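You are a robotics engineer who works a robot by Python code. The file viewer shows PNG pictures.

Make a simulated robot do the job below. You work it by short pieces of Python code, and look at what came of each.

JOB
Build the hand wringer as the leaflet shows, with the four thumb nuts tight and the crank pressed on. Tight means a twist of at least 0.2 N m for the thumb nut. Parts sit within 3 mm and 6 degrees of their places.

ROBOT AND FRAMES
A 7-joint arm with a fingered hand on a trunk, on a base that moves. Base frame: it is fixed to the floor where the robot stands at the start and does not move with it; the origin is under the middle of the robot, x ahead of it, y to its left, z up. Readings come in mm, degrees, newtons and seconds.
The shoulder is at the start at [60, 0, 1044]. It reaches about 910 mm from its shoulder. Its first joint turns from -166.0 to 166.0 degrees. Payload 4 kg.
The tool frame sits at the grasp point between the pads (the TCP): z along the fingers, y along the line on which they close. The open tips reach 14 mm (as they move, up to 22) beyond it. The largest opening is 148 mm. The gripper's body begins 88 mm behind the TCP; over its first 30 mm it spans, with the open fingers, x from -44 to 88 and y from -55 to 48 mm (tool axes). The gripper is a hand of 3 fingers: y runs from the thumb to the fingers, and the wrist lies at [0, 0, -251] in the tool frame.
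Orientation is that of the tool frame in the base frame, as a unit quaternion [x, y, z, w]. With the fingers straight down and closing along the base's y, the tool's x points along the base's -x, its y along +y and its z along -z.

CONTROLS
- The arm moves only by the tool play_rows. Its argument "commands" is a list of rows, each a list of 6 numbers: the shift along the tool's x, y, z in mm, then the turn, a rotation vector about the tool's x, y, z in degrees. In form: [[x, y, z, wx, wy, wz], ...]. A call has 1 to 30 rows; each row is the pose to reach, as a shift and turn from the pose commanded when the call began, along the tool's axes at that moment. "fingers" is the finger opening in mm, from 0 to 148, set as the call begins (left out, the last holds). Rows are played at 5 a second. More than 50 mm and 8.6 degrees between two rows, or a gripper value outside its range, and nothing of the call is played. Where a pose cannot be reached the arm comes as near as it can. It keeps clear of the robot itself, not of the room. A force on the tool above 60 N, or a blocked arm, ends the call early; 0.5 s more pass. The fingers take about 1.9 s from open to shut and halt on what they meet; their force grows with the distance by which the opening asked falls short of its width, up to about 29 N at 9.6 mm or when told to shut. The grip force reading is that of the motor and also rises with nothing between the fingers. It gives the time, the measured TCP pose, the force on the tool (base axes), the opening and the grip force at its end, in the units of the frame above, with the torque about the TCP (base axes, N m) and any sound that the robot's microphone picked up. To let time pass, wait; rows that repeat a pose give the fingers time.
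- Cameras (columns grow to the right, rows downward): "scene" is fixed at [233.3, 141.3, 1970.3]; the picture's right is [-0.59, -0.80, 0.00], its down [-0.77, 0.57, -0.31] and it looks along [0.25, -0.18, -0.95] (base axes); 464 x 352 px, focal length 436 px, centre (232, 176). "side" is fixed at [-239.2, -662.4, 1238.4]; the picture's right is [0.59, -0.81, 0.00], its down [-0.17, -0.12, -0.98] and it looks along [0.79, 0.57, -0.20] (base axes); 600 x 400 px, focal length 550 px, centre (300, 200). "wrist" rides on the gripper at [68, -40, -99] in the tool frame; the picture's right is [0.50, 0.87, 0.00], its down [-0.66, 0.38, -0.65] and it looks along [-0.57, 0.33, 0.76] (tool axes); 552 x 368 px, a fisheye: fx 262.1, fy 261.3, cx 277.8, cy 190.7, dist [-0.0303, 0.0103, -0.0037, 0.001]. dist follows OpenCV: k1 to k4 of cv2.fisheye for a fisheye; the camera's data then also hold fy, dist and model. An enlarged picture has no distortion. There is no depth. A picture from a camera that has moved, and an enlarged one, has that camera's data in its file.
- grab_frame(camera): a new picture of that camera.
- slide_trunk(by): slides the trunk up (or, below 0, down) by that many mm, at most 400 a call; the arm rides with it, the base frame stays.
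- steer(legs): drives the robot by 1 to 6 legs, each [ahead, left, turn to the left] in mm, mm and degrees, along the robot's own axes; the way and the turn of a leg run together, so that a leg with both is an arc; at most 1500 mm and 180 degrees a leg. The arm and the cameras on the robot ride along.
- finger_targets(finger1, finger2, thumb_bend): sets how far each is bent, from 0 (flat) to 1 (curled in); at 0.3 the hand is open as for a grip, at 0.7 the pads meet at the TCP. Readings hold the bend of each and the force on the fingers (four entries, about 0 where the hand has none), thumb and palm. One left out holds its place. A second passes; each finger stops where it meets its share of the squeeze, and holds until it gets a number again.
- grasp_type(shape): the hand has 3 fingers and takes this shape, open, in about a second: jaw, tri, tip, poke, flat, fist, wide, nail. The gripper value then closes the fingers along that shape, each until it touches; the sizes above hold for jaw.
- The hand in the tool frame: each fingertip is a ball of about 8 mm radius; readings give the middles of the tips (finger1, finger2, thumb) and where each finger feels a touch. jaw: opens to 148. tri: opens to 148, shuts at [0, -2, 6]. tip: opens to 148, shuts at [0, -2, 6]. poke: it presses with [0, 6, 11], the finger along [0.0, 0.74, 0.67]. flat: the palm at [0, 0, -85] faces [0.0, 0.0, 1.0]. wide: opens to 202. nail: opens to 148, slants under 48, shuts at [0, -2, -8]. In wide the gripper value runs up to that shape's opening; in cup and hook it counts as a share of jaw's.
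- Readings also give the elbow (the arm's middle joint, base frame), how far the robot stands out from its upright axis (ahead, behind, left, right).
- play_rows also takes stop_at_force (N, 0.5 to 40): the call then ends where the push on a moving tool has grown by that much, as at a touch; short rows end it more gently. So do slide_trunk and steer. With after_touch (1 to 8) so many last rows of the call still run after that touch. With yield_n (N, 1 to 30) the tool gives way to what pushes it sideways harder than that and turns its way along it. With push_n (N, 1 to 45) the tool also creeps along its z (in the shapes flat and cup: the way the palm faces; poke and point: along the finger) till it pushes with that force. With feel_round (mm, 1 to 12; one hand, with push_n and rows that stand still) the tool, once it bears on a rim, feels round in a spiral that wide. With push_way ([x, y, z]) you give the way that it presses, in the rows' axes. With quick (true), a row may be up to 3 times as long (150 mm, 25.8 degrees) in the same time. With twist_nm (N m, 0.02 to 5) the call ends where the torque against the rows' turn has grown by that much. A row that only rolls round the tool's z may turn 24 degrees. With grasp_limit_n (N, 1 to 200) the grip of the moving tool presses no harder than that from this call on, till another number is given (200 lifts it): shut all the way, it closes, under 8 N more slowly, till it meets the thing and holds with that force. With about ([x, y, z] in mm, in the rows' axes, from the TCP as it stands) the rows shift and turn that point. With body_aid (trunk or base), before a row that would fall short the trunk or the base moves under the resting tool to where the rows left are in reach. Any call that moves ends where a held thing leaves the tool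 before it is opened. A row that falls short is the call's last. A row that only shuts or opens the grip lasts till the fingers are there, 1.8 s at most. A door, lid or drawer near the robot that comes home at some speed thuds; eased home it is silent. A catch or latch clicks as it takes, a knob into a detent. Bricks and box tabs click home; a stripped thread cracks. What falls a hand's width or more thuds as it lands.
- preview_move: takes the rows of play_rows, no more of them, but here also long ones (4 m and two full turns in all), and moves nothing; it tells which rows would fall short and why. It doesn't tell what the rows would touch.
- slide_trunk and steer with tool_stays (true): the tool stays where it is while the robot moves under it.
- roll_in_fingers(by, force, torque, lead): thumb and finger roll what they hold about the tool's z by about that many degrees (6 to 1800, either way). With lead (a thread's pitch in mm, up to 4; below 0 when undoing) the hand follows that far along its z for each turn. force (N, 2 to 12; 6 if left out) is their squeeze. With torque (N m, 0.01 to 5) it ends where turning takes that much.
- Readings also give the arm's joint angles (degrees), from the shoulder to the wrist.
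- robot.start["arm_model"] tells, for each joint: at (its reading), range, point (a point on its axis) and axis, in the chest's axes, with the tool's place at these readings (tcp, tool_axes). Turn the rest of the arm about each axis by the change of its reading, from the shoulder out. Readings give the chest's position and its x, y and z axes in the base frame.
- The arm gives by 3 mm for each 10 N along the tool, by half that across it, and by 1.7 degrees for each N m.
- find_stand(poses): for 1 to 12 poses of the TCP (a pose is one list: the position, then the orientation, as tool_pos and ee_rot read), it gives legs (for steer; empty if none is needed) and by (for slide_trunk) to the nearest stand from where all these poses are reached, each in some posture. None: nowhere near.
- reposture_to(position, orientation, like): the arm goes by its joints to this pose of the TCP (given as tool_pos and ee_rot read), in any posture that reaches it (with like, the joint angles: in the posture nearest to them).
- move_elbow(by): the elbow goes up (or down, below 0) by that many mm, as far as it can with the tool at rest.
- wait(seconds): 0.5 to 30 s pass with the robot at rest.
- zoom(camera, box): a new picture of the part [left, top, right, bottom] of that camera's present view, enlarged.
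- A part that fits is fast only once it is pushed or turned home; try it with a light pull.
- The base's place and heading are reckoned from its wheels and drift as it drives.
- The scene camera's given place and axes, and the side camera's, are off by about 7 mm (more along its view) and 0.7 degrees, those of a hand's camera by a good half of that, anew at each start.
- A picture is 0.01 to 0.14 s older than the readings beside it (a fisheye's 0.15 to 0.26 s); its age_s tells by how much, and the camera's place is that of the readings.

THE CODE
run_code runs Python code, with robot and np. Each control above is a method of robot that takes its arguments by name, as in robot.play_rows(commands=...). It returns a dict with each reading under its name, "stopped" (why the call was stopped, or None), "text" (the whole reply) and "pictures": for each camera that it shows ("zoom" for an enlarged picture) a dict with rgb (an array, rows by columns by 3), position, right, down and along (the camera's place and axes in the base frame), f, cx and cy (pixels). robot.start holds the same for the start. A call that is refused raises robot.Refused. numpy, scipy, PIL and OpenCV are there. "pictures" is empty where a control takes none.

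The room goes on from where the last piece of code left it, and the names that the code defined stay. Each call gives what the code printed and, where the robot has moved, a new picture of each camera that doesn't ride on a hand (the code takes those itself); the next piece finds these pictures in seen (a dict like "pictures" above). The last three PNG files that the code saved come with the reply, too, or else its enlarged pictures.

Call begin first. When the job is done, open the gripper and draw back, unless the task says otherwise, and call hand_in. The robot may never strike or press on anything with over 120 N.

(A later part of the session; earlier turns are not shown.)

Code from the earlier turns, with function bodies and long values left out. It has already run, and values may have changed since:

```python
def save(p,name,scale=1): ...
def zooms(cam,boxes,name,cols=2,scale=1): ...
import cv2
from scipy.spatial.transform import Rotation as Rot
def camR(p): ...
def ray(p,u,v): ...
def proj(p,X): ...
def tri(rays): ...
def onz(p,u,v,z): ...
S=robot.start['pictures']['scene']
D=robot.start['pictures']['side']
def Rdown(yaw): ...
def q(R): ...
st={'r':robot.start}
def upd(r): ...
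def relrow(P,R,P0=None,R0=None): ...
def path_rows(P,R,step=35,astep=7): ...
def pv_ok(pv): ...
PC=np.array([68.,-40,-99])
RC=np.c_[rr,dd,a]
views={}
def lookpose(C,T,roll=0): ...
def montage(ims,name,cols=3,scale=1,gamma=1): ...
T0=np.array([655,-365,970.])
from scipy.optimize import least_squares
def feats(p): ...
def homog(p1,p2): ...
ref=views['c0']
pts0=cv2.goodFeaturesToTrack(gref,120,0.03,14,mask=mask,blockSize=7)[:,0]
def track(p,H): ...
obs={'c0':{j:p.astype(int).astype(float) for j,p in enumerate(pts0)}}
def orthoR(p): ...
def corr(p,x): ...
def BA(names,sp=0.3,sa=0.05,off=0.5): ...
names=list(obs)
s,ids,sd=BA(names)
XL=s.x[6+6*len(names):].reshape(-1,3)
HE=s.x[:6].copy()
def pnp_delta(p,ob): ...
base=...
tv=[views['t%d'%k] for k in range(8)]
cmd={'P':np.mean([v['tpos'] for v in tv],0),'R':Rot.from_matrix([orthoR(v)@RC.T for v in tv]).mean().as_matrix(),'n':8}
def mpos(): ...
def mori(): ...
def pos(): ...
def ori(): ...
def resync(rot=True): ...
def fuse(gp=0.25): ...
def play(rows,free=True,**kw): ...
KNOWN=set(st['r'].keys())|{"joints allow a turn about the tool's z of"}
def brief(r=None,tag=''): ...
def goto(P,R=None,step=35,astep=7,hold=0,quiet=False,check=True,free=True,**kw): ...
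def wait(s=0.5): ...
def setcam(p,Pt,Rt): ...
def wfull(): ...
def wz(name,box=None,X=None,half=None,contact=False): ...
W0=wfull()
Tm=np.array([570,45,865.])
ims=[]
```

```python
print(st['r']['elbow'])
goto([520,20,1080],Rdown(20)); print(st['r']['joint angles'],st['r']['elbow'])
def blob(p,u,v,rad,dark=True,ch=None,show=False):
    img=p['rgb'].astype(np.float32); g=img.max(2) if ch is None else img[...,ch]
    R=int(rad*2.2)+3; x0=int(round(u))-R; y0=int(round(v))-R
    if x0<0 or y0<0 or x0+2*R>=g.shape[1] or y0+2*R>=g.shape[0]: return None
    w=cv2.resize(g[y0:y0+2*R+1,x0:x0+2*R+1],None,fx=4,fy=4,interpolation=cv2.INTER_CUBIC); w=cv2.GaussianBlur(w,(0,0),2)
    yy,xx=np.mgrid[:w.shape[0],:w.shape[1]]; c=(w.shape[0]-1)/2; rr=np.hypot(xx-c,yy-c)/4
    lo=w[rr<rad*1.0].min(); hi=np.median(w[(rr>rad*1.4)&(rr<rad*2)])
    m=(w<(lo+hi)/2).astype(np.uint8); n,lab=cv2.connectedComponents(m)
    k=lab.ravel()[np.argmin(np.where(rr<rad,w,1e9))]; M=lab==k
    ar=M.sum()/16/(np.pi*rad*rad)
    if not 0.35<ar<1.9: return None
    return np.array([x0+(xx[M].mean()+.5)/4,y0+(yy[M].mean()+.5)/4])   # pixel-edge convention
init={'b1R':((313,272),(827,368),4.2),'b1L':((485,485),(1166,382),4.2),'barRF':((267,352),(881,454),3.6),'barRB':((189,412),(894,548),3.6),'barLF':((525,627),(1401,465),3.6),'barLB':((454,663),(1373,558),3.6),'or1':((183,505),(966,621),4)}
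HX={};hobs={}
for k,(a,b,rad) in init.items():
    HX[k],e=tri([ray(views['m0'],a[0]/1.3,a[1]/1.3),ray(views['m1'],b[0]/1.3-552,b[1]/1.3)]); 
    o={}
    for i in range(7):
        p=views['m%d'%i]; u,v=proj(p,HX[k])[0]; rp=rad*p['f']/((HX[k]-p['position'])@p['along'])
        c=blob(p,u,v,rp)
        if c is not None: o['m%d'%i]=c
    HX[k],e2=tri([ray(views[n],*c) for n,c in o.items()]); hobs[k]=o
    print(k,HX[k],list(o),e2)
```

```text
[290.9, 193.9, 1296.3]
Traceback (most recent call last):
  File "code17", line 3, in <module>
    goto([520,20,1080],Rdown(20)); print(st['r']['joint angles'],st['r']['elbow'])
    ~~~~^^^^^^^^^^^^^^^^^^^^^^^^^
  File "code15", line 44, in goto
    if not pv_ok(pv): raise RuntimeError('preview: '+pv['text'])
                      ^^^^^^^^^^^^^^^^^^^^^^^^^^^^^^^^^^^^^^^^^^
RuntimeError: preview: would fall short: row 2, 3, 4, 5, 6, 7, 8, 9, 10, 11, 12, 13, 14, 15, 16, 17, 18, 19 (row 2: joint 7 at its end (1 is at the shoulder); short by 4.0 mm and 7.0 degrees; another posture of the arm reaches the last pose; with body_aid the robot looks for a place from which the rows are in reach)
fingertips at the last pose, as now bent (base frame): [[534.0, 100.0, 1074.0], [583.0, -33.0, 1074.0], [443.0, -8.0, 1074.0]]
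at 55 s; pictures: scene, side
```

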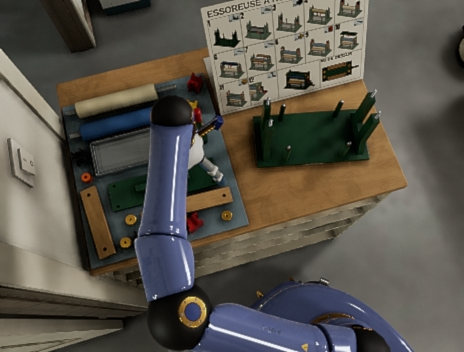

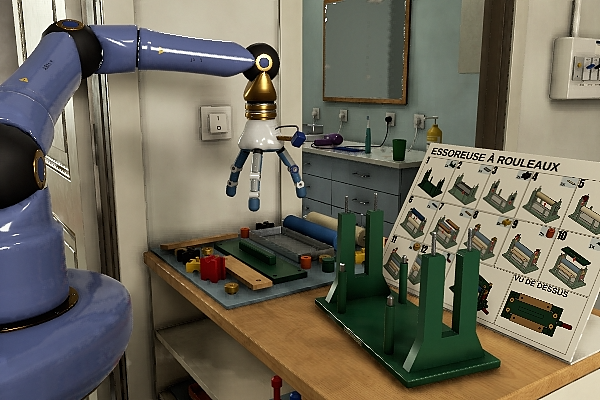

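```python
goto([550,20,1060],Rdown(-95)); print(st['r']['joint angles'],st['r']['elbow'])
goto([520,20,1080],Rdown(20)); print(st['r']['joint angles'],st['r']['elbow'])
def blob(p,u,v,rad,dark=True,ch=None,show=False):
    img=p['rgb'].astype(np.float32); g=img.max(2) if ch is None else img[...,ch]
    R=int(rad*2.2)+3; x0=int(round(u))-R; y0=int(round(v))-R
    if x0<0 or y0<0 or x0+2*R>=g.shape[1] or y0+2*R>=g.shape[0]: return None
    w=cv2.resize(g[y0:y0+2*R+1,x0:x0+2*R+1],None,fx=4,fy=4,interpolation=cv2.INTER_CUBIC); w=cv2.GaussianBlur(w,(0,0),2)
    yy,xx=np.mgrid[:w.shape[0],:w.shape[1]]; c=(w.shape[0]-1)/2; rr=np.hypot(xx-c,yy-c)/4
    lo=w[rr<rad*1.0].min(); hi=np.median(w[(rr>rad*1.4)&(rr<rad*2)])
    m=(w<(lo+hi)/2).astype(np.uint8); n,lab=cv2.connectedComponents(m)
    k=lab.ravel()[np.argmin(np.where(rr<rad,w,1e9))]; M=lab==k
    ar=M.sum()/16/(np.pi*rad*rad)
    if not 0.35<ar<1.9: return None
    return np.array([x0+(xx[M].mean()+.5)/4,y0+(yy[M].mean()+.5)/4])   # pixel-edge convention
init={'b1R':((313,272),(827,368),4.2),'b1L':((485,485),(1166,382),4.2),'barRF':((267,352),(881,454),3.6),'barRB':((189,412),(894,548),3.6),'barLF':((525,627),(1401,465),3.6),'barLB':((454,663),(1373,558),3.6),'or1':((183,505),(966,621),4)}
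HX={};hobs={}
for k,(a,b,rad) in init.items():
    HX[k],e=tri([ray(views['m0'],a[0]/1.3,a[1]/1.3),ray(views['m1'],b[0]/1.3-552,b[1]/1.3)]); 
    o={}
    for i in range(7):
        p=views['m%d'%i]; u,v=proj(p,HX[k])[0]; rp=rad*p['f']/((HX[k]-p['position'])@p['along'])
        c=blob(p,u,v,rp)
        if c is not None: o['m%d'%i]=c
    HX[k],e2=tri([ray(views[n],*c) for n,c in o.items()]); hobs[k]=o
    print(k,HX[k],list(o),e2)
```

```text
t 58.8 pos [ 548.6   18.9 1061. ] F [ 0.3 -0.1  0.3] T [0.02, 0.01, 0.02] w 147.8 gf 0.0 stop None 
[-45.4, 45.0, -68.2, 90.5, 43.2, 74.3, 65.4] [261.3, 148.8, 1372.2]
 t 62.7 pos [ 521.1   21.3 1080.5] F [-0.4  0.4 -0.4] T [0.03, 0.0, 0.03] w 147.8 gf 0.1 stop None 
[-36.7, 27.4, -45.6, 95.5, 21.0, 66.1, -34.9] [219.3, 87.1, 1428.5]
b1R [501.5 -22.7 891.7] ['m0', 'm1', 'm2', 'm3', 'm4', 'm5', 'm6'] [2.9, 5.1, 3.6, 3.8, 2.7, 1.7, 3.3]
b1L [554.7 111.  891.5] ['m0', 'm1', 'm2', 'm3', 'm4', 'm5', 'm6'] [2.8, 5.0, 3.9, 4.0, 2.9, 1.9, 3.5]
barRF [547.7 -21.3 886.6] ['m0', 'm1', 'm2', 'm5', 'm6'] [1.5, 3.9, 4.6, 2.6, 3.0]
barRB [598.3 -40.2 886.6] ['m0', 'm1', 'm2', 'm5', 'm6'] [1.4, 3.6, 5.6, 2.6, 3.5]
barLF [634.4 207.6 884.8] ['m0', 'm1'] [0.6, 0.6]
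barLB [685.7 188.4 884.4] ['m0', 'm1'] [0.3, 0.3]
or1 [645.7 -20.5 894.8] ['m0', 'm1', 'm5', 'm6'] [1.0, 3.6, 3.0, 2.4]
at 63 s; pictures: scene, side
```

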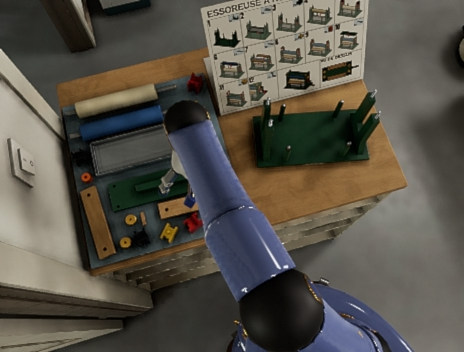

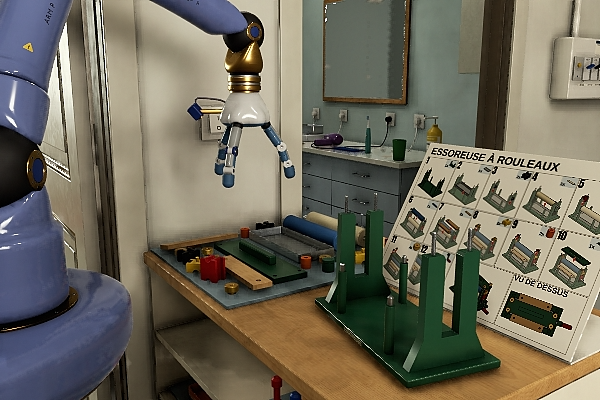

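```python
def fz(cam,name,box=None,X=None,half=None):
    B=FIX[cam]
    if box is None:
        u,v=proj(B,X)[0]; h,w=B['rgb'].shape[:2]; hw=half*w/h
        u=np.clip(u,hw,w-hw); v=np.clip(v,half,h-half); box=[u-hw,v-half,u+hw,v+half]
    p=dict(robot.zoom(camera=cam,box=[int(round(b)) for b in box])['pictures']['zoom']); p['kind']=cam
    for k in('position','right','down','along'): p[k]=B[k]
    views[name]=p; return p
FIX={'scene':dict(S),'side':dict(D)}
goto([400,-150,1190],Rdown(20))
fz('scene','sL',box=[200,0,370,129]); fz('scene','sM',box=[100,130,245,240]); fz('side','dL',box=[370,150,600,370])
for n in('sL','dL'):
    H,ni=homog(ref,views[n]); obs[n]=track(views[n],H); print(n,ni,len(obs[n]))
p=views['sM']
for k,(a,b,rad) in init.items():
    u,v=proj(p,HX[k])[0]; print(k,u,v)
montage([views['sL'],views['sM'],views['dL']],'a.png',cols=3,scale=1)
```

```text
t 64.6 pos [ 399.8 -150.8 1187.3] F [-0.4 -0.6  0.1] T [-0.01, 0.03, 0.0] w 147.8 gf 0.1 stop None 
sL 224 54
dL 153 6
b1R 388.3963768985253 190.66837891498858
b1L 213.4276076558537 234.86459295422156
barRF 353.7749737549211 149.63498915983538
barRB 336.78576563832667 89.96589915245221
barLF 59.196206926041214 228.8281984729266
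barLB 46.09734430217338 166.3868677969115
or1 283.7437861416173 56.568752377348574
at 65 s; pictures: scene, side, a.png
```

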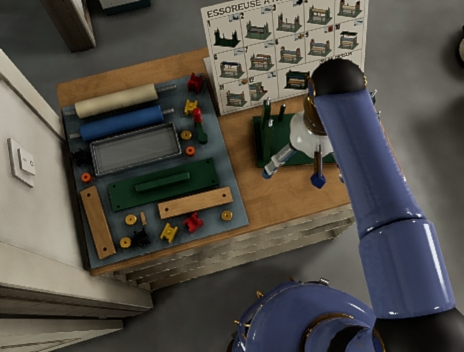

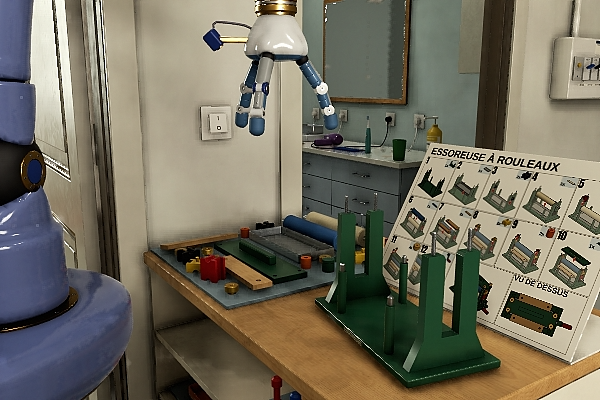

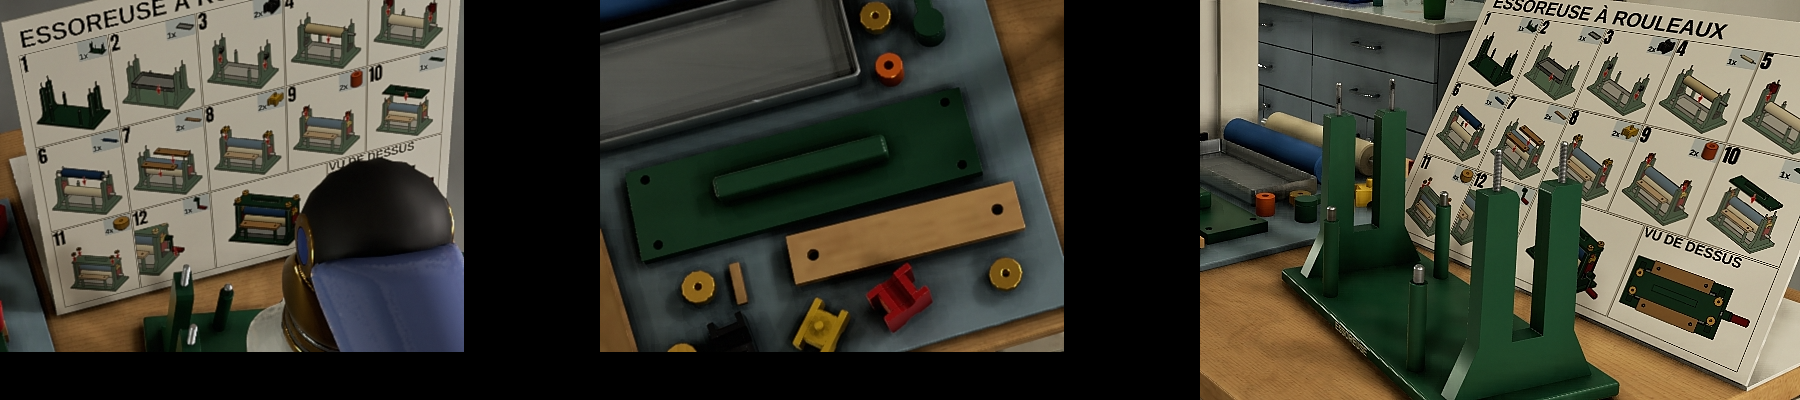

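```python
pd=dict(views['dL']); pd['rgb']=cv2.GaussianBlur(pd['rgb'],(0,0),1.1); H,ni=homog(ref,pd); obs['dL']=track(pd,H); print(ni,len(obs['dL']))
sm={'b1R':(397,210),'b1L':(213,255),'barRF':(362,164.5),'barRB':(345,102),'barLF':(58,245),'barLB':(45,180),'or1':(288,66)}
for k,uv in sm.items():
    c=blob(views['sM'],*uv,5); hobs[k]['sM']=c
fz('side','dM',box=[210,245,310,312])
p=views['dM']; save(p,'a.png',2)
def BAall(PO,sig=None,verbose=True):
    """PO: {point:{view:uv}} in pixel-edge convention"""
    pn=[k for k in PO if len(PO[k])>=3]; vn=sorted({n for k in pn for n in PO[k]})
    X0=np.array([tri([ray(views[n],*uv) for n,uv in PO[k].items()])[0] for k in pn])
    wv=[n for n in vn if views[n]['kind']=='wrist']; N=len(wv); ko={'wrist':0,'scene':6,'side':12}
    idx={n:[i for i,k in enumerate(pn) if n in PO[k]] for n in vn}; uv={n:np.array([PO[pn[i]][n] for i in idx[n]]) for n in vn}
    def f(x):
        X=x[18+6*N:].reshape(-1,3); res=[]
        for n in vn:
            p=views[n]; k=ko[p['kind']]
            if n in wv:
                i=wv.index(n); e=x[18+6*i:24+6*i]; p=corr(p,e)
                res.append(e/np.array([.7]*3+[.12]*3 if n[0]=='c' else [.6]*3+[.07]*3))
            res.append(((proj(corr(p,x[k:k+6]),X[idx[n]])-uv[n])/0.3).ravel())
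        res.append(x[:18]/np.array([4,4,4,.4,.4,.4]+[7,7,14,.7,.7,.7]*2))
        return np.concatenate(res)
    s=least_squares(f,np.r_[np.zeros(18+6*N),X0.ravel()],loss='soft_l1',max_nfev=40,x_scale='jac')
    sd=np.sqrt(np.diag(np.linalg.inv(s.jac.T@s.jac)))
    if verbose:
        with np.printoptions(precision=2):
            print(s.x[:18].reshape(3,6)); print(sd[:18].reshape(3,6)); print('rms',np.sqrt(np.mean(s.fun**2))*.3)
            for i,n in enumerate(wv): print(n,s.x[18+6*i:24+6*i])
    return s.x[:18].reshape(3,6),dict(zip(pn,s.x[18+6*N:].reshape(-1,3)))
PO={('L%d'%j):{n:obs[n][j]+.5 for n in obs if j in obs[n]} for j in range(0,len(pts0),2)}
PO.update(hobs)
CAL,PX=BAall(PO)
for k in hobs: print(k,PX[k])
```

```text
292 101
[[-0.57 -0.16 -2.64  0.03 -0.04 -0.06]
 [-1.81 -7.18 19.1   0.3  -0.16 -0.27]
 [-1.62 -0.37  5.3  -0.05 -0.22 -0.47]]
[[0.77 0.96 1.35 0.09 0.1  0.11]
 [2.8  3.23 2.7  0.17 0.14 0.11]
 [2.66 2.38 2.68 0.11 0.15 0.14]]
rms 0.22256498365361796
c0 [-1.11 -0.95 -0.89  0.12 -0.14  0.06]
c1 [-0.59 -0.37 -1.02  0.05 -0.04  0.04]
c2 [-0.86 -1.55 -0.89  0.25 -0.13  0.1 ]
c3 [-0.82  1.1   0.33 -0.17 -0.12  0.02]
c4 [-0.42  0.04  1.21  0.01 -0.05  0.07]
c5 [-0.78 -0.81 -0.07  0.11 -0.11  0.05]
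c7 [-0.97  0.42 -0.41 -0.07 -0.12 -0.11]
c9 [ 0.49 -0.16 -0.33  0.02  0.06 -0.01]
m0 [-0.38 -0.39  0.08  0.02 -0.06 -0.01]
m1 [-2.75 -0.21 -3.69 -0.   -0.01 -0.08]
m2 [-3.3  -1.76 -0.46  0.02 -0.06  0.01]
m3 [-4.02 -0.3  -0.42  0.02 -0.02 -0.01]
m4 [-2.48  0.26 -0.25 -0.01 -0.02 -0.03]
m5 [-0.79  1.09 -0.32 -0.04 -0.03 -0.03]
m6 [-1.64  0.41 -2.    0.01 -0.07 -0.04]
b1R [499.2 -23.4 889. ]
b1L [553.8 112.9 889.2]
barRF [546.9 -23.2 884.4]
barRB [598.3 -42.5 884.5]
barLF [635.5 208.  882.3]
barLB [687.5 188.4 882.3]
or1 [647.4 -22.9 894.7]
at 65 s; pictures: a.png
```

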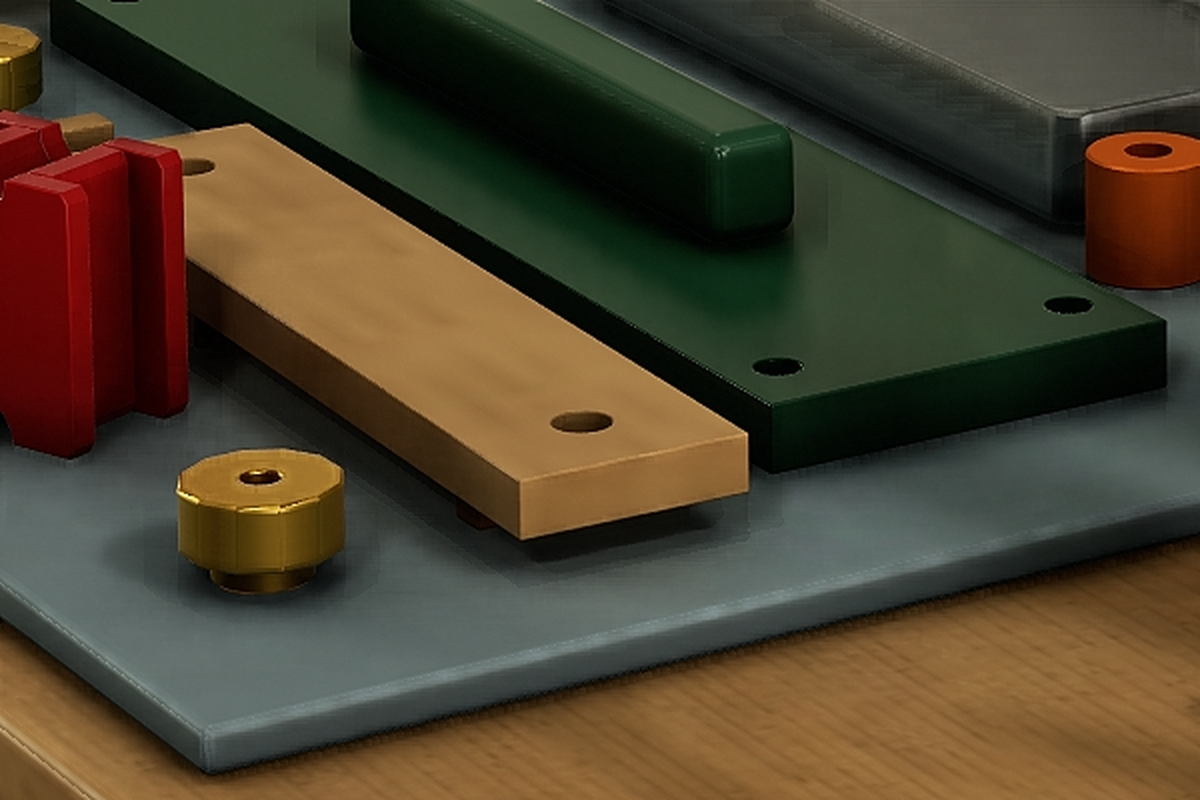

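```python
for k,uv in {'b1R':(582,421.5),'barRF':(777,367),'barRB':(1068,305),'or1':(1147,150)}.items(): hobs[k]['dM']=np.array(uv)/2
def corr(p,x):
    p=dict(p); R=orthoR(p); p['position']=np.array(p['position'])+R@x[:3]
    R=R@Rot.from_rotvec(np.radians(x[3:6])).as_matrix(); p['right'],p['down'],p['along']=R.T
    if len(x)>6:
        p['f']=p['f']*(1+x[6]/100)
        if 'fy' in p: p['fy']=p['fy']*(1+x[6]/100)
    return p
def BAall(PO,fs=1.0,verbose=True,mp=(.6,.07)):
    pn=[k for k in PO if len(PO[k])>=3]; vn=sorted({n for k in pn for n in PO[k]})
    X0=np.array([tri([ray(views[n],*uv) for n,uv in PO[k].items()])[0] for k in pn])
    wv=[n for n in vn if views[n]['kind']=='wrist']; N=len(wv); ko={'wrist':0,'scene':7,'side':14}
    idx={n:[i for i,k in enumerate(pn) if n in PO[k]] for n in vn}; uv={n:np.array([PO[pn[i]][n] for i in idx[n]]) for n in vn}
    pr={}
    def f(x):
        X=x[21+6*N:].reshape(-1,3); res=[]
        for n in vn:
            p=views[n]; k=ko[p['kind']]
            if n in wv:
                i=wv.index(n); e=x[21+6*i:27+6*i]; p=corr(p,e)
                res.append(e/np.array([.7]*3+[.12]*3 if n[0]=='c' else [mp[0]]*3+[mp[1]]*3))
            d=(proj(corr(p,x[k:k+7]),X[idx[n]])-uv[n]); pr[n]=d; d=(d/0.3).ravel()
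            res.append(np.sign(d)*np.sqrt(2*4*(np.sqrt(1+d*d/4)-1)))
        res.append(x[:21]/np.array([4,4,4,.4,.4,.4,fs]+[7,7,14,.7,.7,.7,fs]*2))
        return np.concatenate(res)
    s=least_squares(f,np.r_[np.zeros(21+6*N),X0.ravel()],method='lm',max_nfev=8000)
    f(s.x)
    sd=np.sqrt(np.diag(np.linalg.inv(s.jac.T@s.jac)))
    if verbose:
        with np.printoptions(precision=2):
            print(s.x[:21].reshape(3,7)); print(sd[:21].reshape(3,7)); print('cost',s.cost,s.status,len(s.fun)-len(s.x))
            for i,n in enumerate(wv): 
                R=orthoR(views[n]); e=s.x[21+6*i:27+6*i]; print(n,R@e[:3],R@e[3:],np.sqrt((pr[n]**2).mean()).round(2))
            for n in vn:
                if n not in wv: print(n,np.sqrt((pr[n]**2).mean()).round(2))
    return s.x[:21].reshape(3,7),dict(zip(pn,s.x[21+6*N:].reshape(-1,3)))
PO={('L%d'%j):{n:obs[n][j]+.5 for n in obs if j in obs[n]} for j in range(0,len(pts0),4)}
PO.update(hobs)
CAL,PX=BAall(PO,fs=1.0)
for k in hobs: print(k,PX[k])
```

```text
[[-2.42 -1.26 -5.25  0.13 -0.22  0.09 -0.22]
 [-3.69 -1.8  11.46  0.51 -0.02 -0.    0.39]
 [ 1.16 -3.88 -2.28 -0.14 -0.38 -0.09  0.25]]
[[0.44 0.73 1.06 0.07 0.08 0.08 0.2 ]
 [2.49 3.52 7.14 0.18 0.12 0.07 0.65]
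 [2.11 1.74 3.63 0.08 0.11 0.09 0.37]]
cost 53.861844614453744 2 445
c0 [-0.92 -0.35  0.23] [-0.02  0.07 -0.12] 0.06
c1 [-0.06 -0.36  0.46] [-0.04 -0.05 -0.05] 0.04
c2 [-0.16 -0.05 -0.18] [ 0.06  0.04 -0.13] 0.05
c3 [ 0.75 -0.    0.29] [ 0.02 -0.16  0.08] 0.07
c4 [ 0.51  0.51 -0.27] [ 0.1  -0.   -0.03] 0.06
c5 [-0.54 -0.2   0.17] [ 0.02  0.03 -0.08] 0.06
c7 [ 0.11 -0.07 -0.16] [-0.    0.01  0.06] 0.06
c9 [0.16 0.71 0.44] [-0.01 -0.08  0.12] 0.05
m0 [-0.38  0.44 -0.51] [0.02 0.07 0.04] 0.1
m1 [-0.12 -0.06  0.54] [-0.04 -0.03  0.05] 0.14
m2 [ 0.18 -0.05 -1.29] [ 0.06  0.02 -0.03] 0.69
m3 [-0.02  0.24 -0.19] [ 0.02 -0.   -0.01] 0.03
m4 [ 0.2  -0.18 -0.11] [-0.01 -0.02  0.  ] 0.02
m5 [-0.62 -0.1   0.19] [0.   0.03 0.04] 0.19
m6 [ 0.81 -0.43  0.62] [-0.02 -0.05 -0.01] 0.12
dL 0.17
dM 0.14
sL 0.13
sM 0.11
b1R [498.9 -25.2 884.4]
b1L [555.2 113.9 884.3]
barRF [547.6 -25.1 879.3]
barRB [600.  -45.  879.2]
barLF [636.6 208.5 879.8]
barLB [688.9 188.4 879.7]
or1 [650.3 -25.1 889.3]
at 65 s; pictures: none, as the robot has not moved
```

```python
hobs['barRB'].pop('m2',None); hobs['barRF'].pop('m2',None)
CAL,PX=BAall(PO,fs=0.01,verbose=False)
with np.printoptions(precision=2): print(CAL)
for k in hobs: print(k,PX[k])
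print(np.linalg.norm(PX['b1R']-PX['b1L']),np.linalg.norm(PX['barRF']-PX['barLF']),np.linalg.norm(PX['barRF']-PX['barRB']))
KI={'wrist':0,'scene':1,'side':2}
def cal(p): return corr(p,CAL[KI[p['kind']]][:6])
def V(n): return cal(views[n])
S['kind']='scene'; D['kind']='side'; Sc=cal(S); Dc=cal(D)
for n,a,b in [('matcorner',(248,225.5),(227,305.7)),('tableFL',(92,277),(144,252)),('leafBR',(362,88),(571,362)),('switch',(25,163),(217,123))]:
    print(n,tri([ray(Sc,*a),ray(Dc,*b)]))
print(onz(V('dM'),104,367,869),onz(V('dM'),104,386,863))
# table edge from wrist views
for n,uvs in [('m0',[(420,0),(717,505)]),('m1',[(718-717.6,107),(1434-717.6,117)])]:
    for uv in uvs: print(n,onz(V(n),uv[0]/1.3,uv[1]/1.3,863))
for uv in [(408,187),(92,277),(56,84),(150,290),(153,308)]: print(uv,onz(Sc,*uv,863),onz(Sc,*uv,0))
import pickle
def dump(): pickle.dump({'CAL':CAL,'PX':PX},open('state.pkl','wb'))
dump()
```

```text
[[-2.62 -1.22 -6.07  0.12 -0.19  0.11 -0.  ]
 [-2.73 -3.1  15.46  0.45 -0.07  0.01  0.  ]
 [ 1.64 -4.44  0.12 -0.17 -0.4  -0.05  0.  ]]
b1R [498.9 -25.2 884.6]
b1L [555.3 113.9 884.4]
barRF [547.6 -25.1 879.4]
barRB [600.  -45.  879.3]
barLF [636.8 208.5 879.8]
barLB [689.2 188.5 879.6]
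or1 [650.4 -25.1 889.3]
150.0707744365772 250.02757322259916 56.05663424079447
matcorner (array([404.9, -31.1, 866.8]), [2.2, 2.2])
tableFL (array([531.4, 354.6, 860.9]), [2.2, 2.2])
leafBR (array([ 534.3, -543.3,  862.5]), [12.8, 12.8])
switch (array([ 722.2,  292.1, 1150.2]), [0.2, 0.2])
[401.3 -38.  869. ] [401.5 -37.6 863. ]
m0 [387.1 -40.4 863. ]
m0 [507.2 254.9 863. ]
m1 [392.3 -20.5 863. ]
m1 [490.6 244.5 863. ]
(408, 187) [ 236.3 -429.5  863. ] [ 232.6 -878.     0. ]
(92, 277) [529.  355.4 863. ] [756.2 526.3   0. ]
(56, 84) [1054.8  162.5  863. ] [1697.   181.1   -0. ]
(150, 290) [418.4 257.7 863. ] [558.3 351.4   0. ]
(153, 308) [378.9 274.8 863. ] [487.6 382.    0. ]
at 65 s; pictures: none, as the robot has not moved
```

```python
nn=np.array([.9369,-.3497,0]); tt=np.array([.3497,.9369,0])
r=upd(robot.steer(legs=[[0,0,-20.5],[30,140,0]])); print(r['text']); resync()
fz('scene','tmp',box=[130,190,400,352]); montage([views['tmp']],'a.png',cols=1,scale=2,gamma=.6)
```

```text
clock: 67.3
tool_pos: [397.4, -161.9, 1188.9]
ee_rot: [0.708, 0.706, -0.002, 0.0]
contact_force: [-0.9, 0.2, -0.2]
wrist_torque: [0.04, -0.01, 0.01]
grip_width: 147.8
grasp_force: 0.0
shape: jaw
bend: [0.3, 0.3, 0.3]
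finger forces: [0.0, 0.1, 0.0, 0.0, 0.1, 0.0]
fingertips: [[70.9, 40.6, 5.9], [-70.8, 40.7, 5.0], [0.0, -82.6, 5.5]]
joint angles: [-28.9, 3.5, -55.2, 101.3, 2.8, 76.7, -47.2]
elbow: [179.4, 76.3, 1479.4]
trunk travel left (down, up): [-579.0, 11.0]
robot x, y, heading: [78.1, 127.0, -20.2]
stands out: [474.0, 328.0, 328.0, 322.0]
chest position: [77.8, 121.0, 1144.5]
chest axes: [[0.9363, -0.3512, 0.0], [0.3512, 0.9363, -0.0004], [0.0002, 0.0003, 1.0]]
at 67 s; pictures: scene, side, a.png
```

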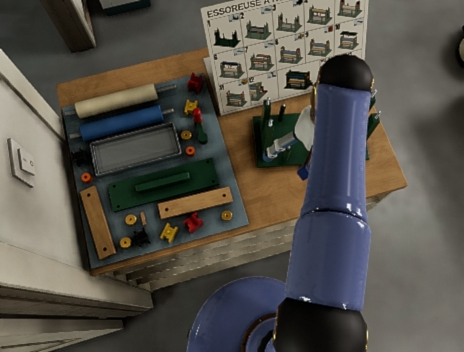

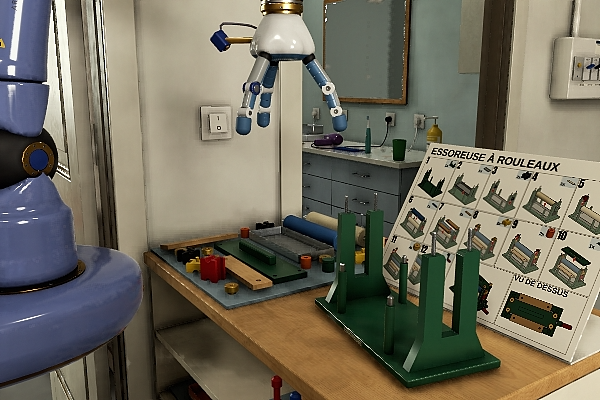

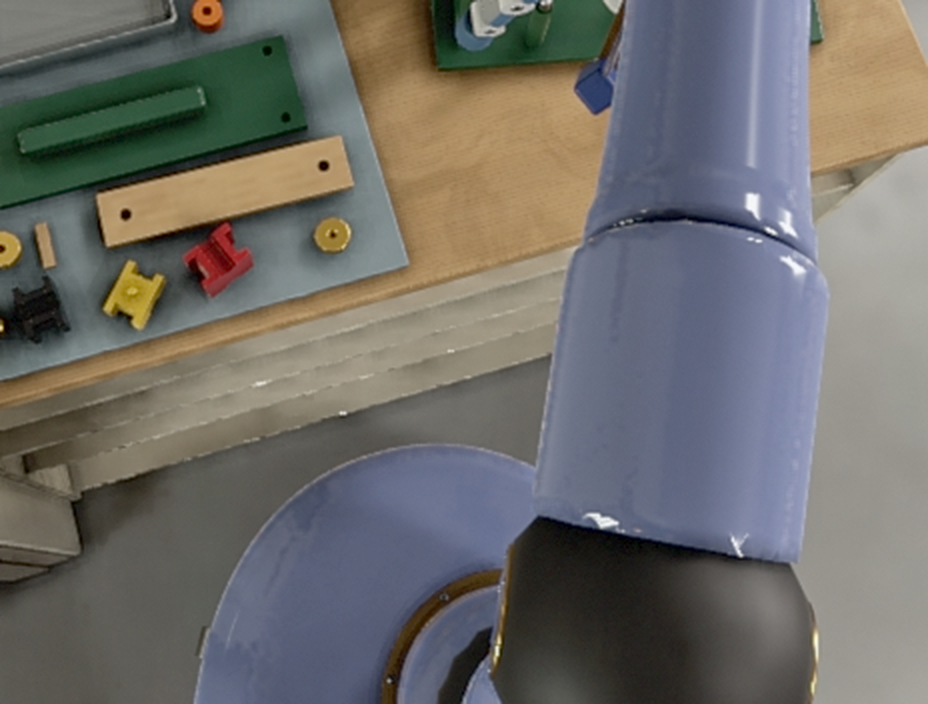

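```python
B=np.array([77.8,121,0])
goto(B+nn*150-tt*330+[0,0,1170],Rdown(70)); print(st['r']['stands out'])
p=wz('tmp',box=[200,0,460,200]); 
fz('scene','tmp2',box=[130,190,400,352]); montage([views['tmp'],views['tmp2']],'a.png',cols=2,scale=1.5,gamma=.6)
```

```text
off by [-0.5  4.3  0.2] [ 0.1  0.1 -0.3]
 t 70.8 pos [ 102.4 -236.3 1170.2] F [0.5 0.2 0. ] T [0.02, -0.02, 0.01] w 147.8 gf 0.1 stop None 
[261.0, 328.0, 328.0, 417.0]
at 71 s; pictures: scene, side, a.png
```

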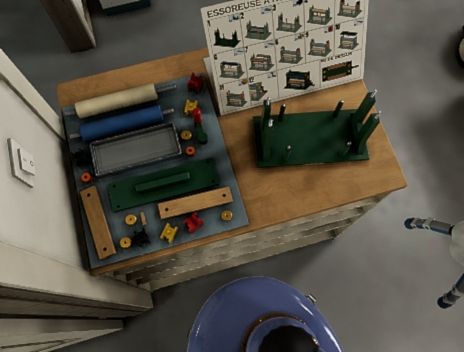

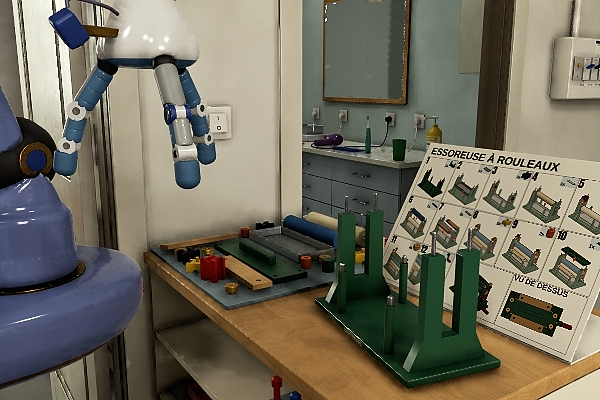

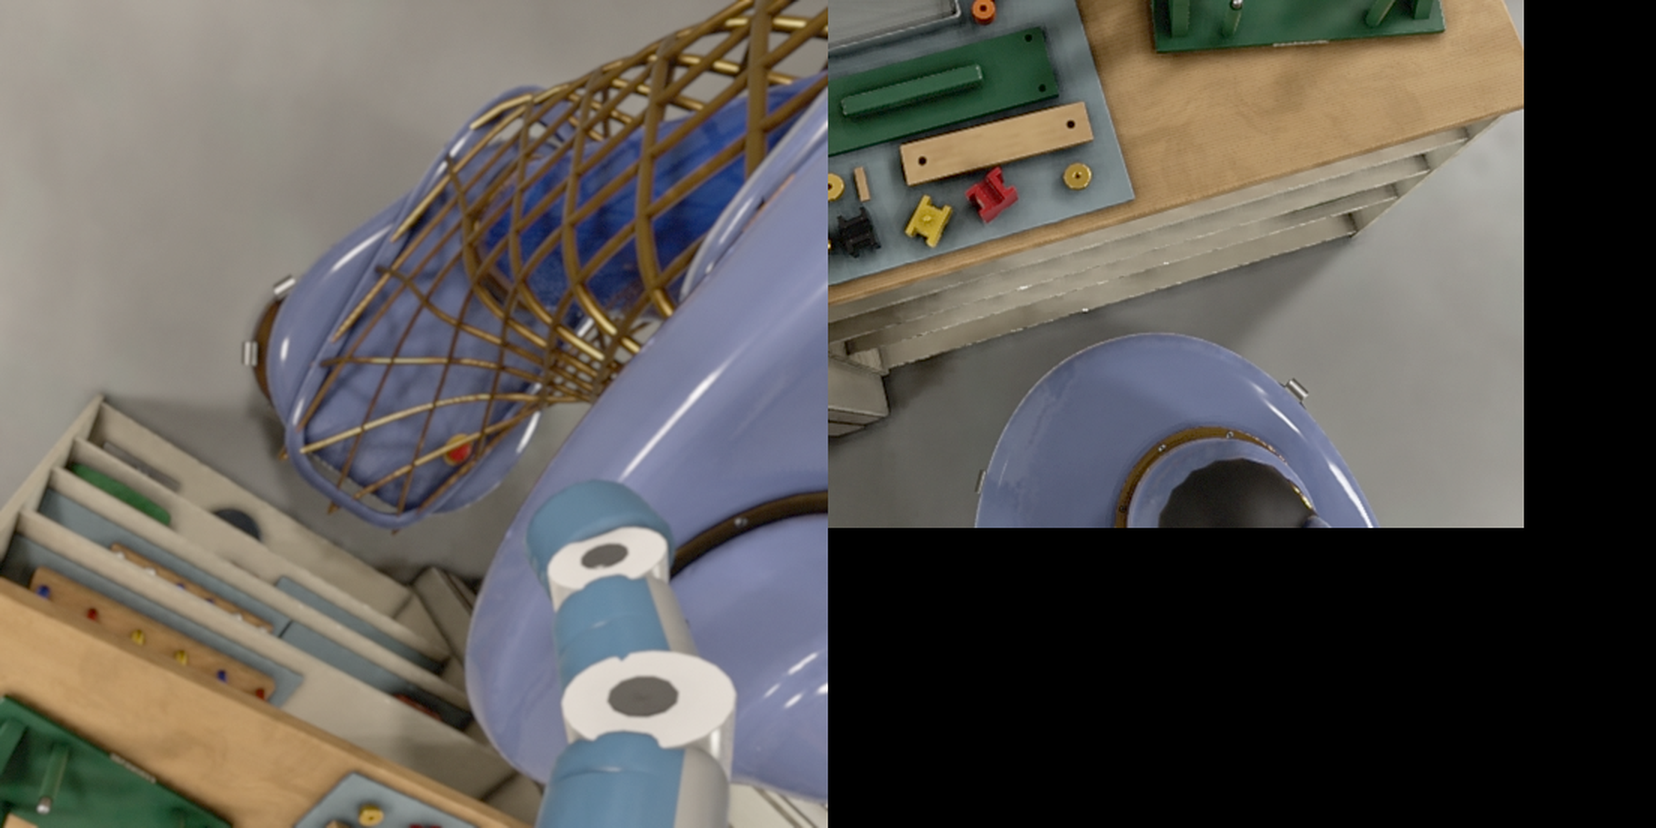

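```python
r=upd(robot.steer(legs=[[48,0,0]])); print(r['robot x, y, heading'],r['chest position'],r['stopped']); wait(1); resync()
goto([400,-250,1190],Rdown(40))
for k in range(5): goto(pos()+[0,0,4*(-1)**k],quiet=True)
new=[]
for i,(C,roll) in enumerate([([380,-250,1270],0),([400,-150,1290],20),([360,-330,1270],-20)]):
    P,R=lookpose(C,T0,roll); goto(P,R); wait(); new.append(wz('n%d'%i,box=[178,70,378,270]))
for i,(P,yaw) in enumerate([([480,0,1100],60),([520,100,1040],20),([560,100,1030],-20)]):
    goto(P,Rdown(yaw)); wait(); new.append(wz('n%d'%(i+3),X=Tm,half=105)); print(st['r']['joint angles'],st['r']['elbow'])
montage(new,'a.png',cols=3,scale=.7)
```

```text
[123.3, 106.5, -20.7] [121.9, 103.3, 1143.6] None
 t 76.0 pos [ 400.1 -251.8 1189.1] F [ 0.  -0.6  0.2] T [-0.02, 0.03, 0.03] w 147.8 gf 0.0 stop None 
 t 79.7 pos [ 457.8 -283.1 1175.7] F [ 0.2  0.8 -0.5] T [0.02, -0.01, 0.01] w 147.8 gf 0.0 stop None 
 t 81.6 pos [ 470.  -203.5 1200.3] F [ 0.4 -0.3 -0.4] T [0.02, -0.04, 0.0] w 147.8 gf 0.1 stop None 
 t 84.5 pos [ 442.3 -341.9 1175.9] F [0.1 0.8 0.4] T [0.03, 0.0, 0.03] w 147.8 gf 0.1 stop None 
 t 87.7 pos [ 481.1    1.5 1100.8] F [-0.4 -0.3  0.5] T [0.02, -0.02, 0.01] w 147.8 gf 0.0 stop None 
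[-75.3, -9.5, -64.5, 123.7, -9.7, 60.8, -64.6] [181.2, 30.6, 1479.2]
 t 89.9 pos [ 522.1   98.4 1039.1] F [ 0.4  0.6 -0.7] T [-0.02, 0.01, -0.01] w 147.8 gf 0.1 stop None 
[-79.6, 12.3, -61.5, 124.2, 14.0, 50.6, -31.0] [250.0, 140.4, 1470.2]
 t 92.0 pos [ 560.5  100.4 1030.6] F [ 0.  -0.1  0.9] T [-0.01, -0.02, 0.02] w 147.8 gf 0.1 stop None 
[-76.9, 24.9, -64.6, 117.3, 27.9, 54.8, -2.9] [291.5, 193.6, 1441.2]
at 92 s; pictures: scene, side, a.png
```

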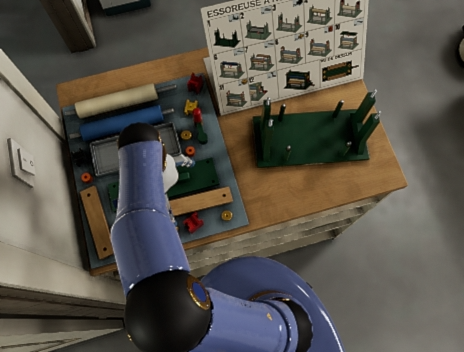

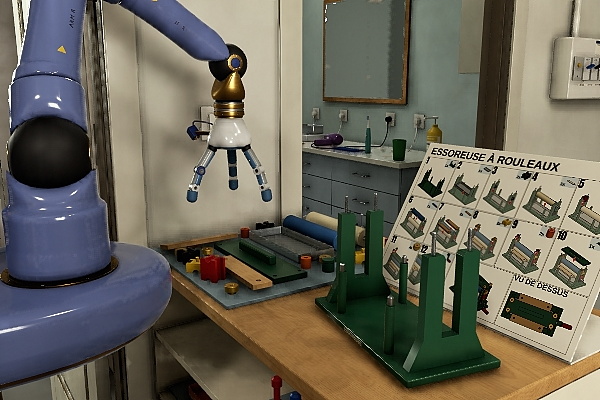

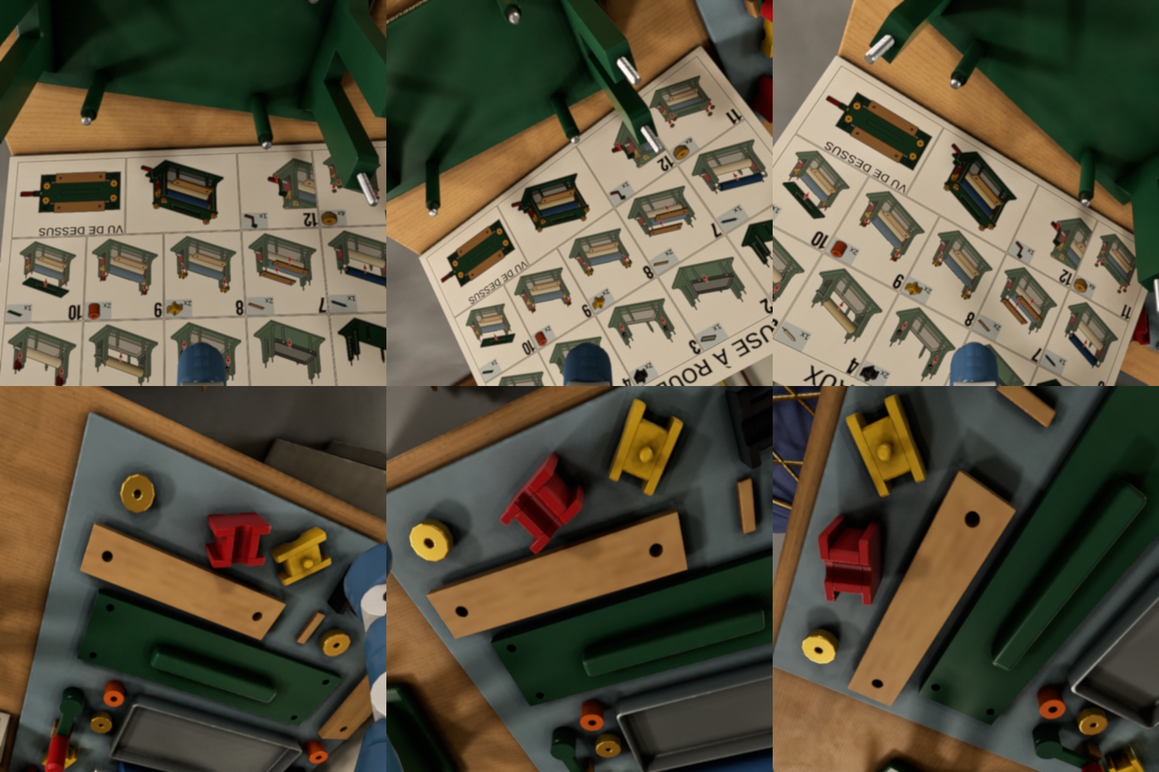

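```python
def drift_fit(vn,ob):
    """world points PX seen in new wrist views: find (x,y,yaw) with reckoned = Rz*world + t"""
    N=len(vn)
    def f(x):
        Rz=Rot.from_euler('z',x[2],degrees=True); res=[]
        for i,n in enumerate(vn):
            ks=list(ob[n]); X=Rz.apply(np.array([PX[k] for k in ks]))+[x[0],x[1],0]; e=x[3+6*i:9+6*i]
            d=(proj(cal(corr(views[n],e)),X)-np.array([ob[n][k] for k in ks])).ravel()/.3
            res+= [np.sign(d)*np.sqrt(2*4*(np.sqrt(1+d*d/4)-1)),e/np.array([.6]*3+[.07]*3)]
        return np.concatenate(res)
    s=least_squares(f,np.zeros(3+6*N),method='lm')
    with np.printoptions(precision=2): print(s.x[:3],s.cost,len(s.fun)); print(s.x[3:].reshape(-1,6))
    return s.x[:3]
ob={}
for n in('n0','n1','n2'):
    H,_=homog(ref,views[n]); ob[n]={'L%d'%j:uv+.5 for j,uv in track(views[n],H).items() if 'L%d'%j in PX}
dx=drift_fit(['n0','n1','n2'],ob)
for n in('n3','n4','n5'):
    ob[n]={}; p=V(n)
    for k in init:
        X=Rot.from_euler('z',dx[2],degrees=True).apply(PX[k])+[dx[0],dx[1],0]; u,v=proj(p,X)[0]
        c=blob(p,u,v,init[k][2]*p['f']/((X-p['position'])@p['along']))
        if c is not None: ob[n][k]=c
    print(n,list(ob[n]))
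dx=drift_fit(list(ob),ob)
```

```text
[0.98 0.68 0.33] 5.611885185848656 156
[[ 0.09  0.27 -0.25 -0.   -0.01  0.02]
 [ 0.39 -0.35  0.43  0.06  0.07 -0.03]
 [-0.3  -0.33 -0.43  0.02  0.01  0.07]]
n3 ['b1R', 'b1L', 'barRF', 'barRB', 'barLF', 'barLB', 'or1']
n4 ['b1R', 'b1L', 'barRF', 'barRB', 'or1']
n5 ['b1R', 'b1L', 'barRF', 'barRB', 'or1']
[1.65 1.19 0.27] 17.24418218733385 208
[[ 0.11  0.42 -0.05 -0.01 -0.02  0.05]
 [ 0.53 -0.24  0.58  0.05  0.07  0.  ]
 [-0.34 -0.2  -0.21  0.02 -0.01  0.11]
 [-0.2   0.23 -0.49 -0.01  0.04  0.06]
 [ 0.12  0.15 -0.39  0.01  0.04 -0.1 ]
 [-0.5  -0.39  0.01  0.05 -0.07  0.02]]
at 92 s; pictures: none, as the robot has not moved
```

```python
ODO={'R':Rot.from_euler('z',dx[2],degrees=True).as_matrix(),'t':np.array([dx[0],dx[1],0])}
def r2w(P): return ODO['R'].T@(np.array(P,float)-ODO['t'])
def w2r(P): return ODO['R']@np.array(P,float)+ODO['t']
def mpos(): return r2w(st['r']['tool_pos'])
def mori(): return ODO['R'].T@Rot.from_quat(st['r']['ee_rot']).as_matrix()
cmd['P']=r2w(cmd['P']); cmd['R']=ODO['R'].T@cmd['R']
for i in range(6):
    p=views['n%d'%i]; p['tpos']=r2w(p['tpos']); p['tR']=ODO['R'].T@p['tR']; setcam(p,p['tpos'],p['tR'])
def brief(r=None,tag=''):
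    r=r or st['r']
    ex={k:r[k] for k in r if k not in KNOWN}; e=np.array(r['elbow'])
    print(tag,'t',r.get('clock'),'pos',r2w(r['tool_pos']),'F',np.array(r['contact_force']),'T',np.round(r['wrist_torque'],2).tolist(),'w',r['grip_width'],'gf',r['grasp_force'],'elb_nt',int(e@nn),int(e@tt),'stop',r['stopped'],ex if ex else '')
def fz(cam,name,box=None,X=None,half=None):
    B=FIX[cam]
    if box is None:
        u,v=proj(Sc if cam=='scene' else Dc,X)[0]; h,w=B['rgb'].shape[:2]; hw=half*w/h
        u=np.clip(u,hw,w-hw); v=np.clip(v,half,h-half); box=[u-hw,v-half,u+hw,v+half]
    p=dict(robot.zoom(camera=cam,box=[int(round(b)) for b in box])['pictures']['zoom']); p['kind']=cam
    for k in('position','right','down','along'): p[k]=B[k]
    views[name]=p; return p
def grid(p,scale=2,step=50,gamma=1):
    im=p['rgb'] if isinstance(p,dict) else p
    im=np.clip(255*(im/255.)**gamma,0,255).astype(np.uint8)
    im=cv2.resize(im,None,fx=scale,fy=scale,interpolation=cv2.INTER_CUBIC); return im
fz('side','dRtop',X=[423,-420,1035],half=33); fz('side','dLtop',X=[563,-210,1035],half=33)
fz('scene','sRtop',X=[423,-420,1020],half=29); fz('scene','sLtop',X=[563,-210,1020],half=29)
montage([views['dRtop'],views['dLtop']],'a.png',cols=1,scale=2,gamma=.7)
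montage([views['sRtop'],views['sLtop']],'b.png',cols=1,scale=2,gamma=.7)
```

```text
at 92 s; pictures: a.png, b.png
```

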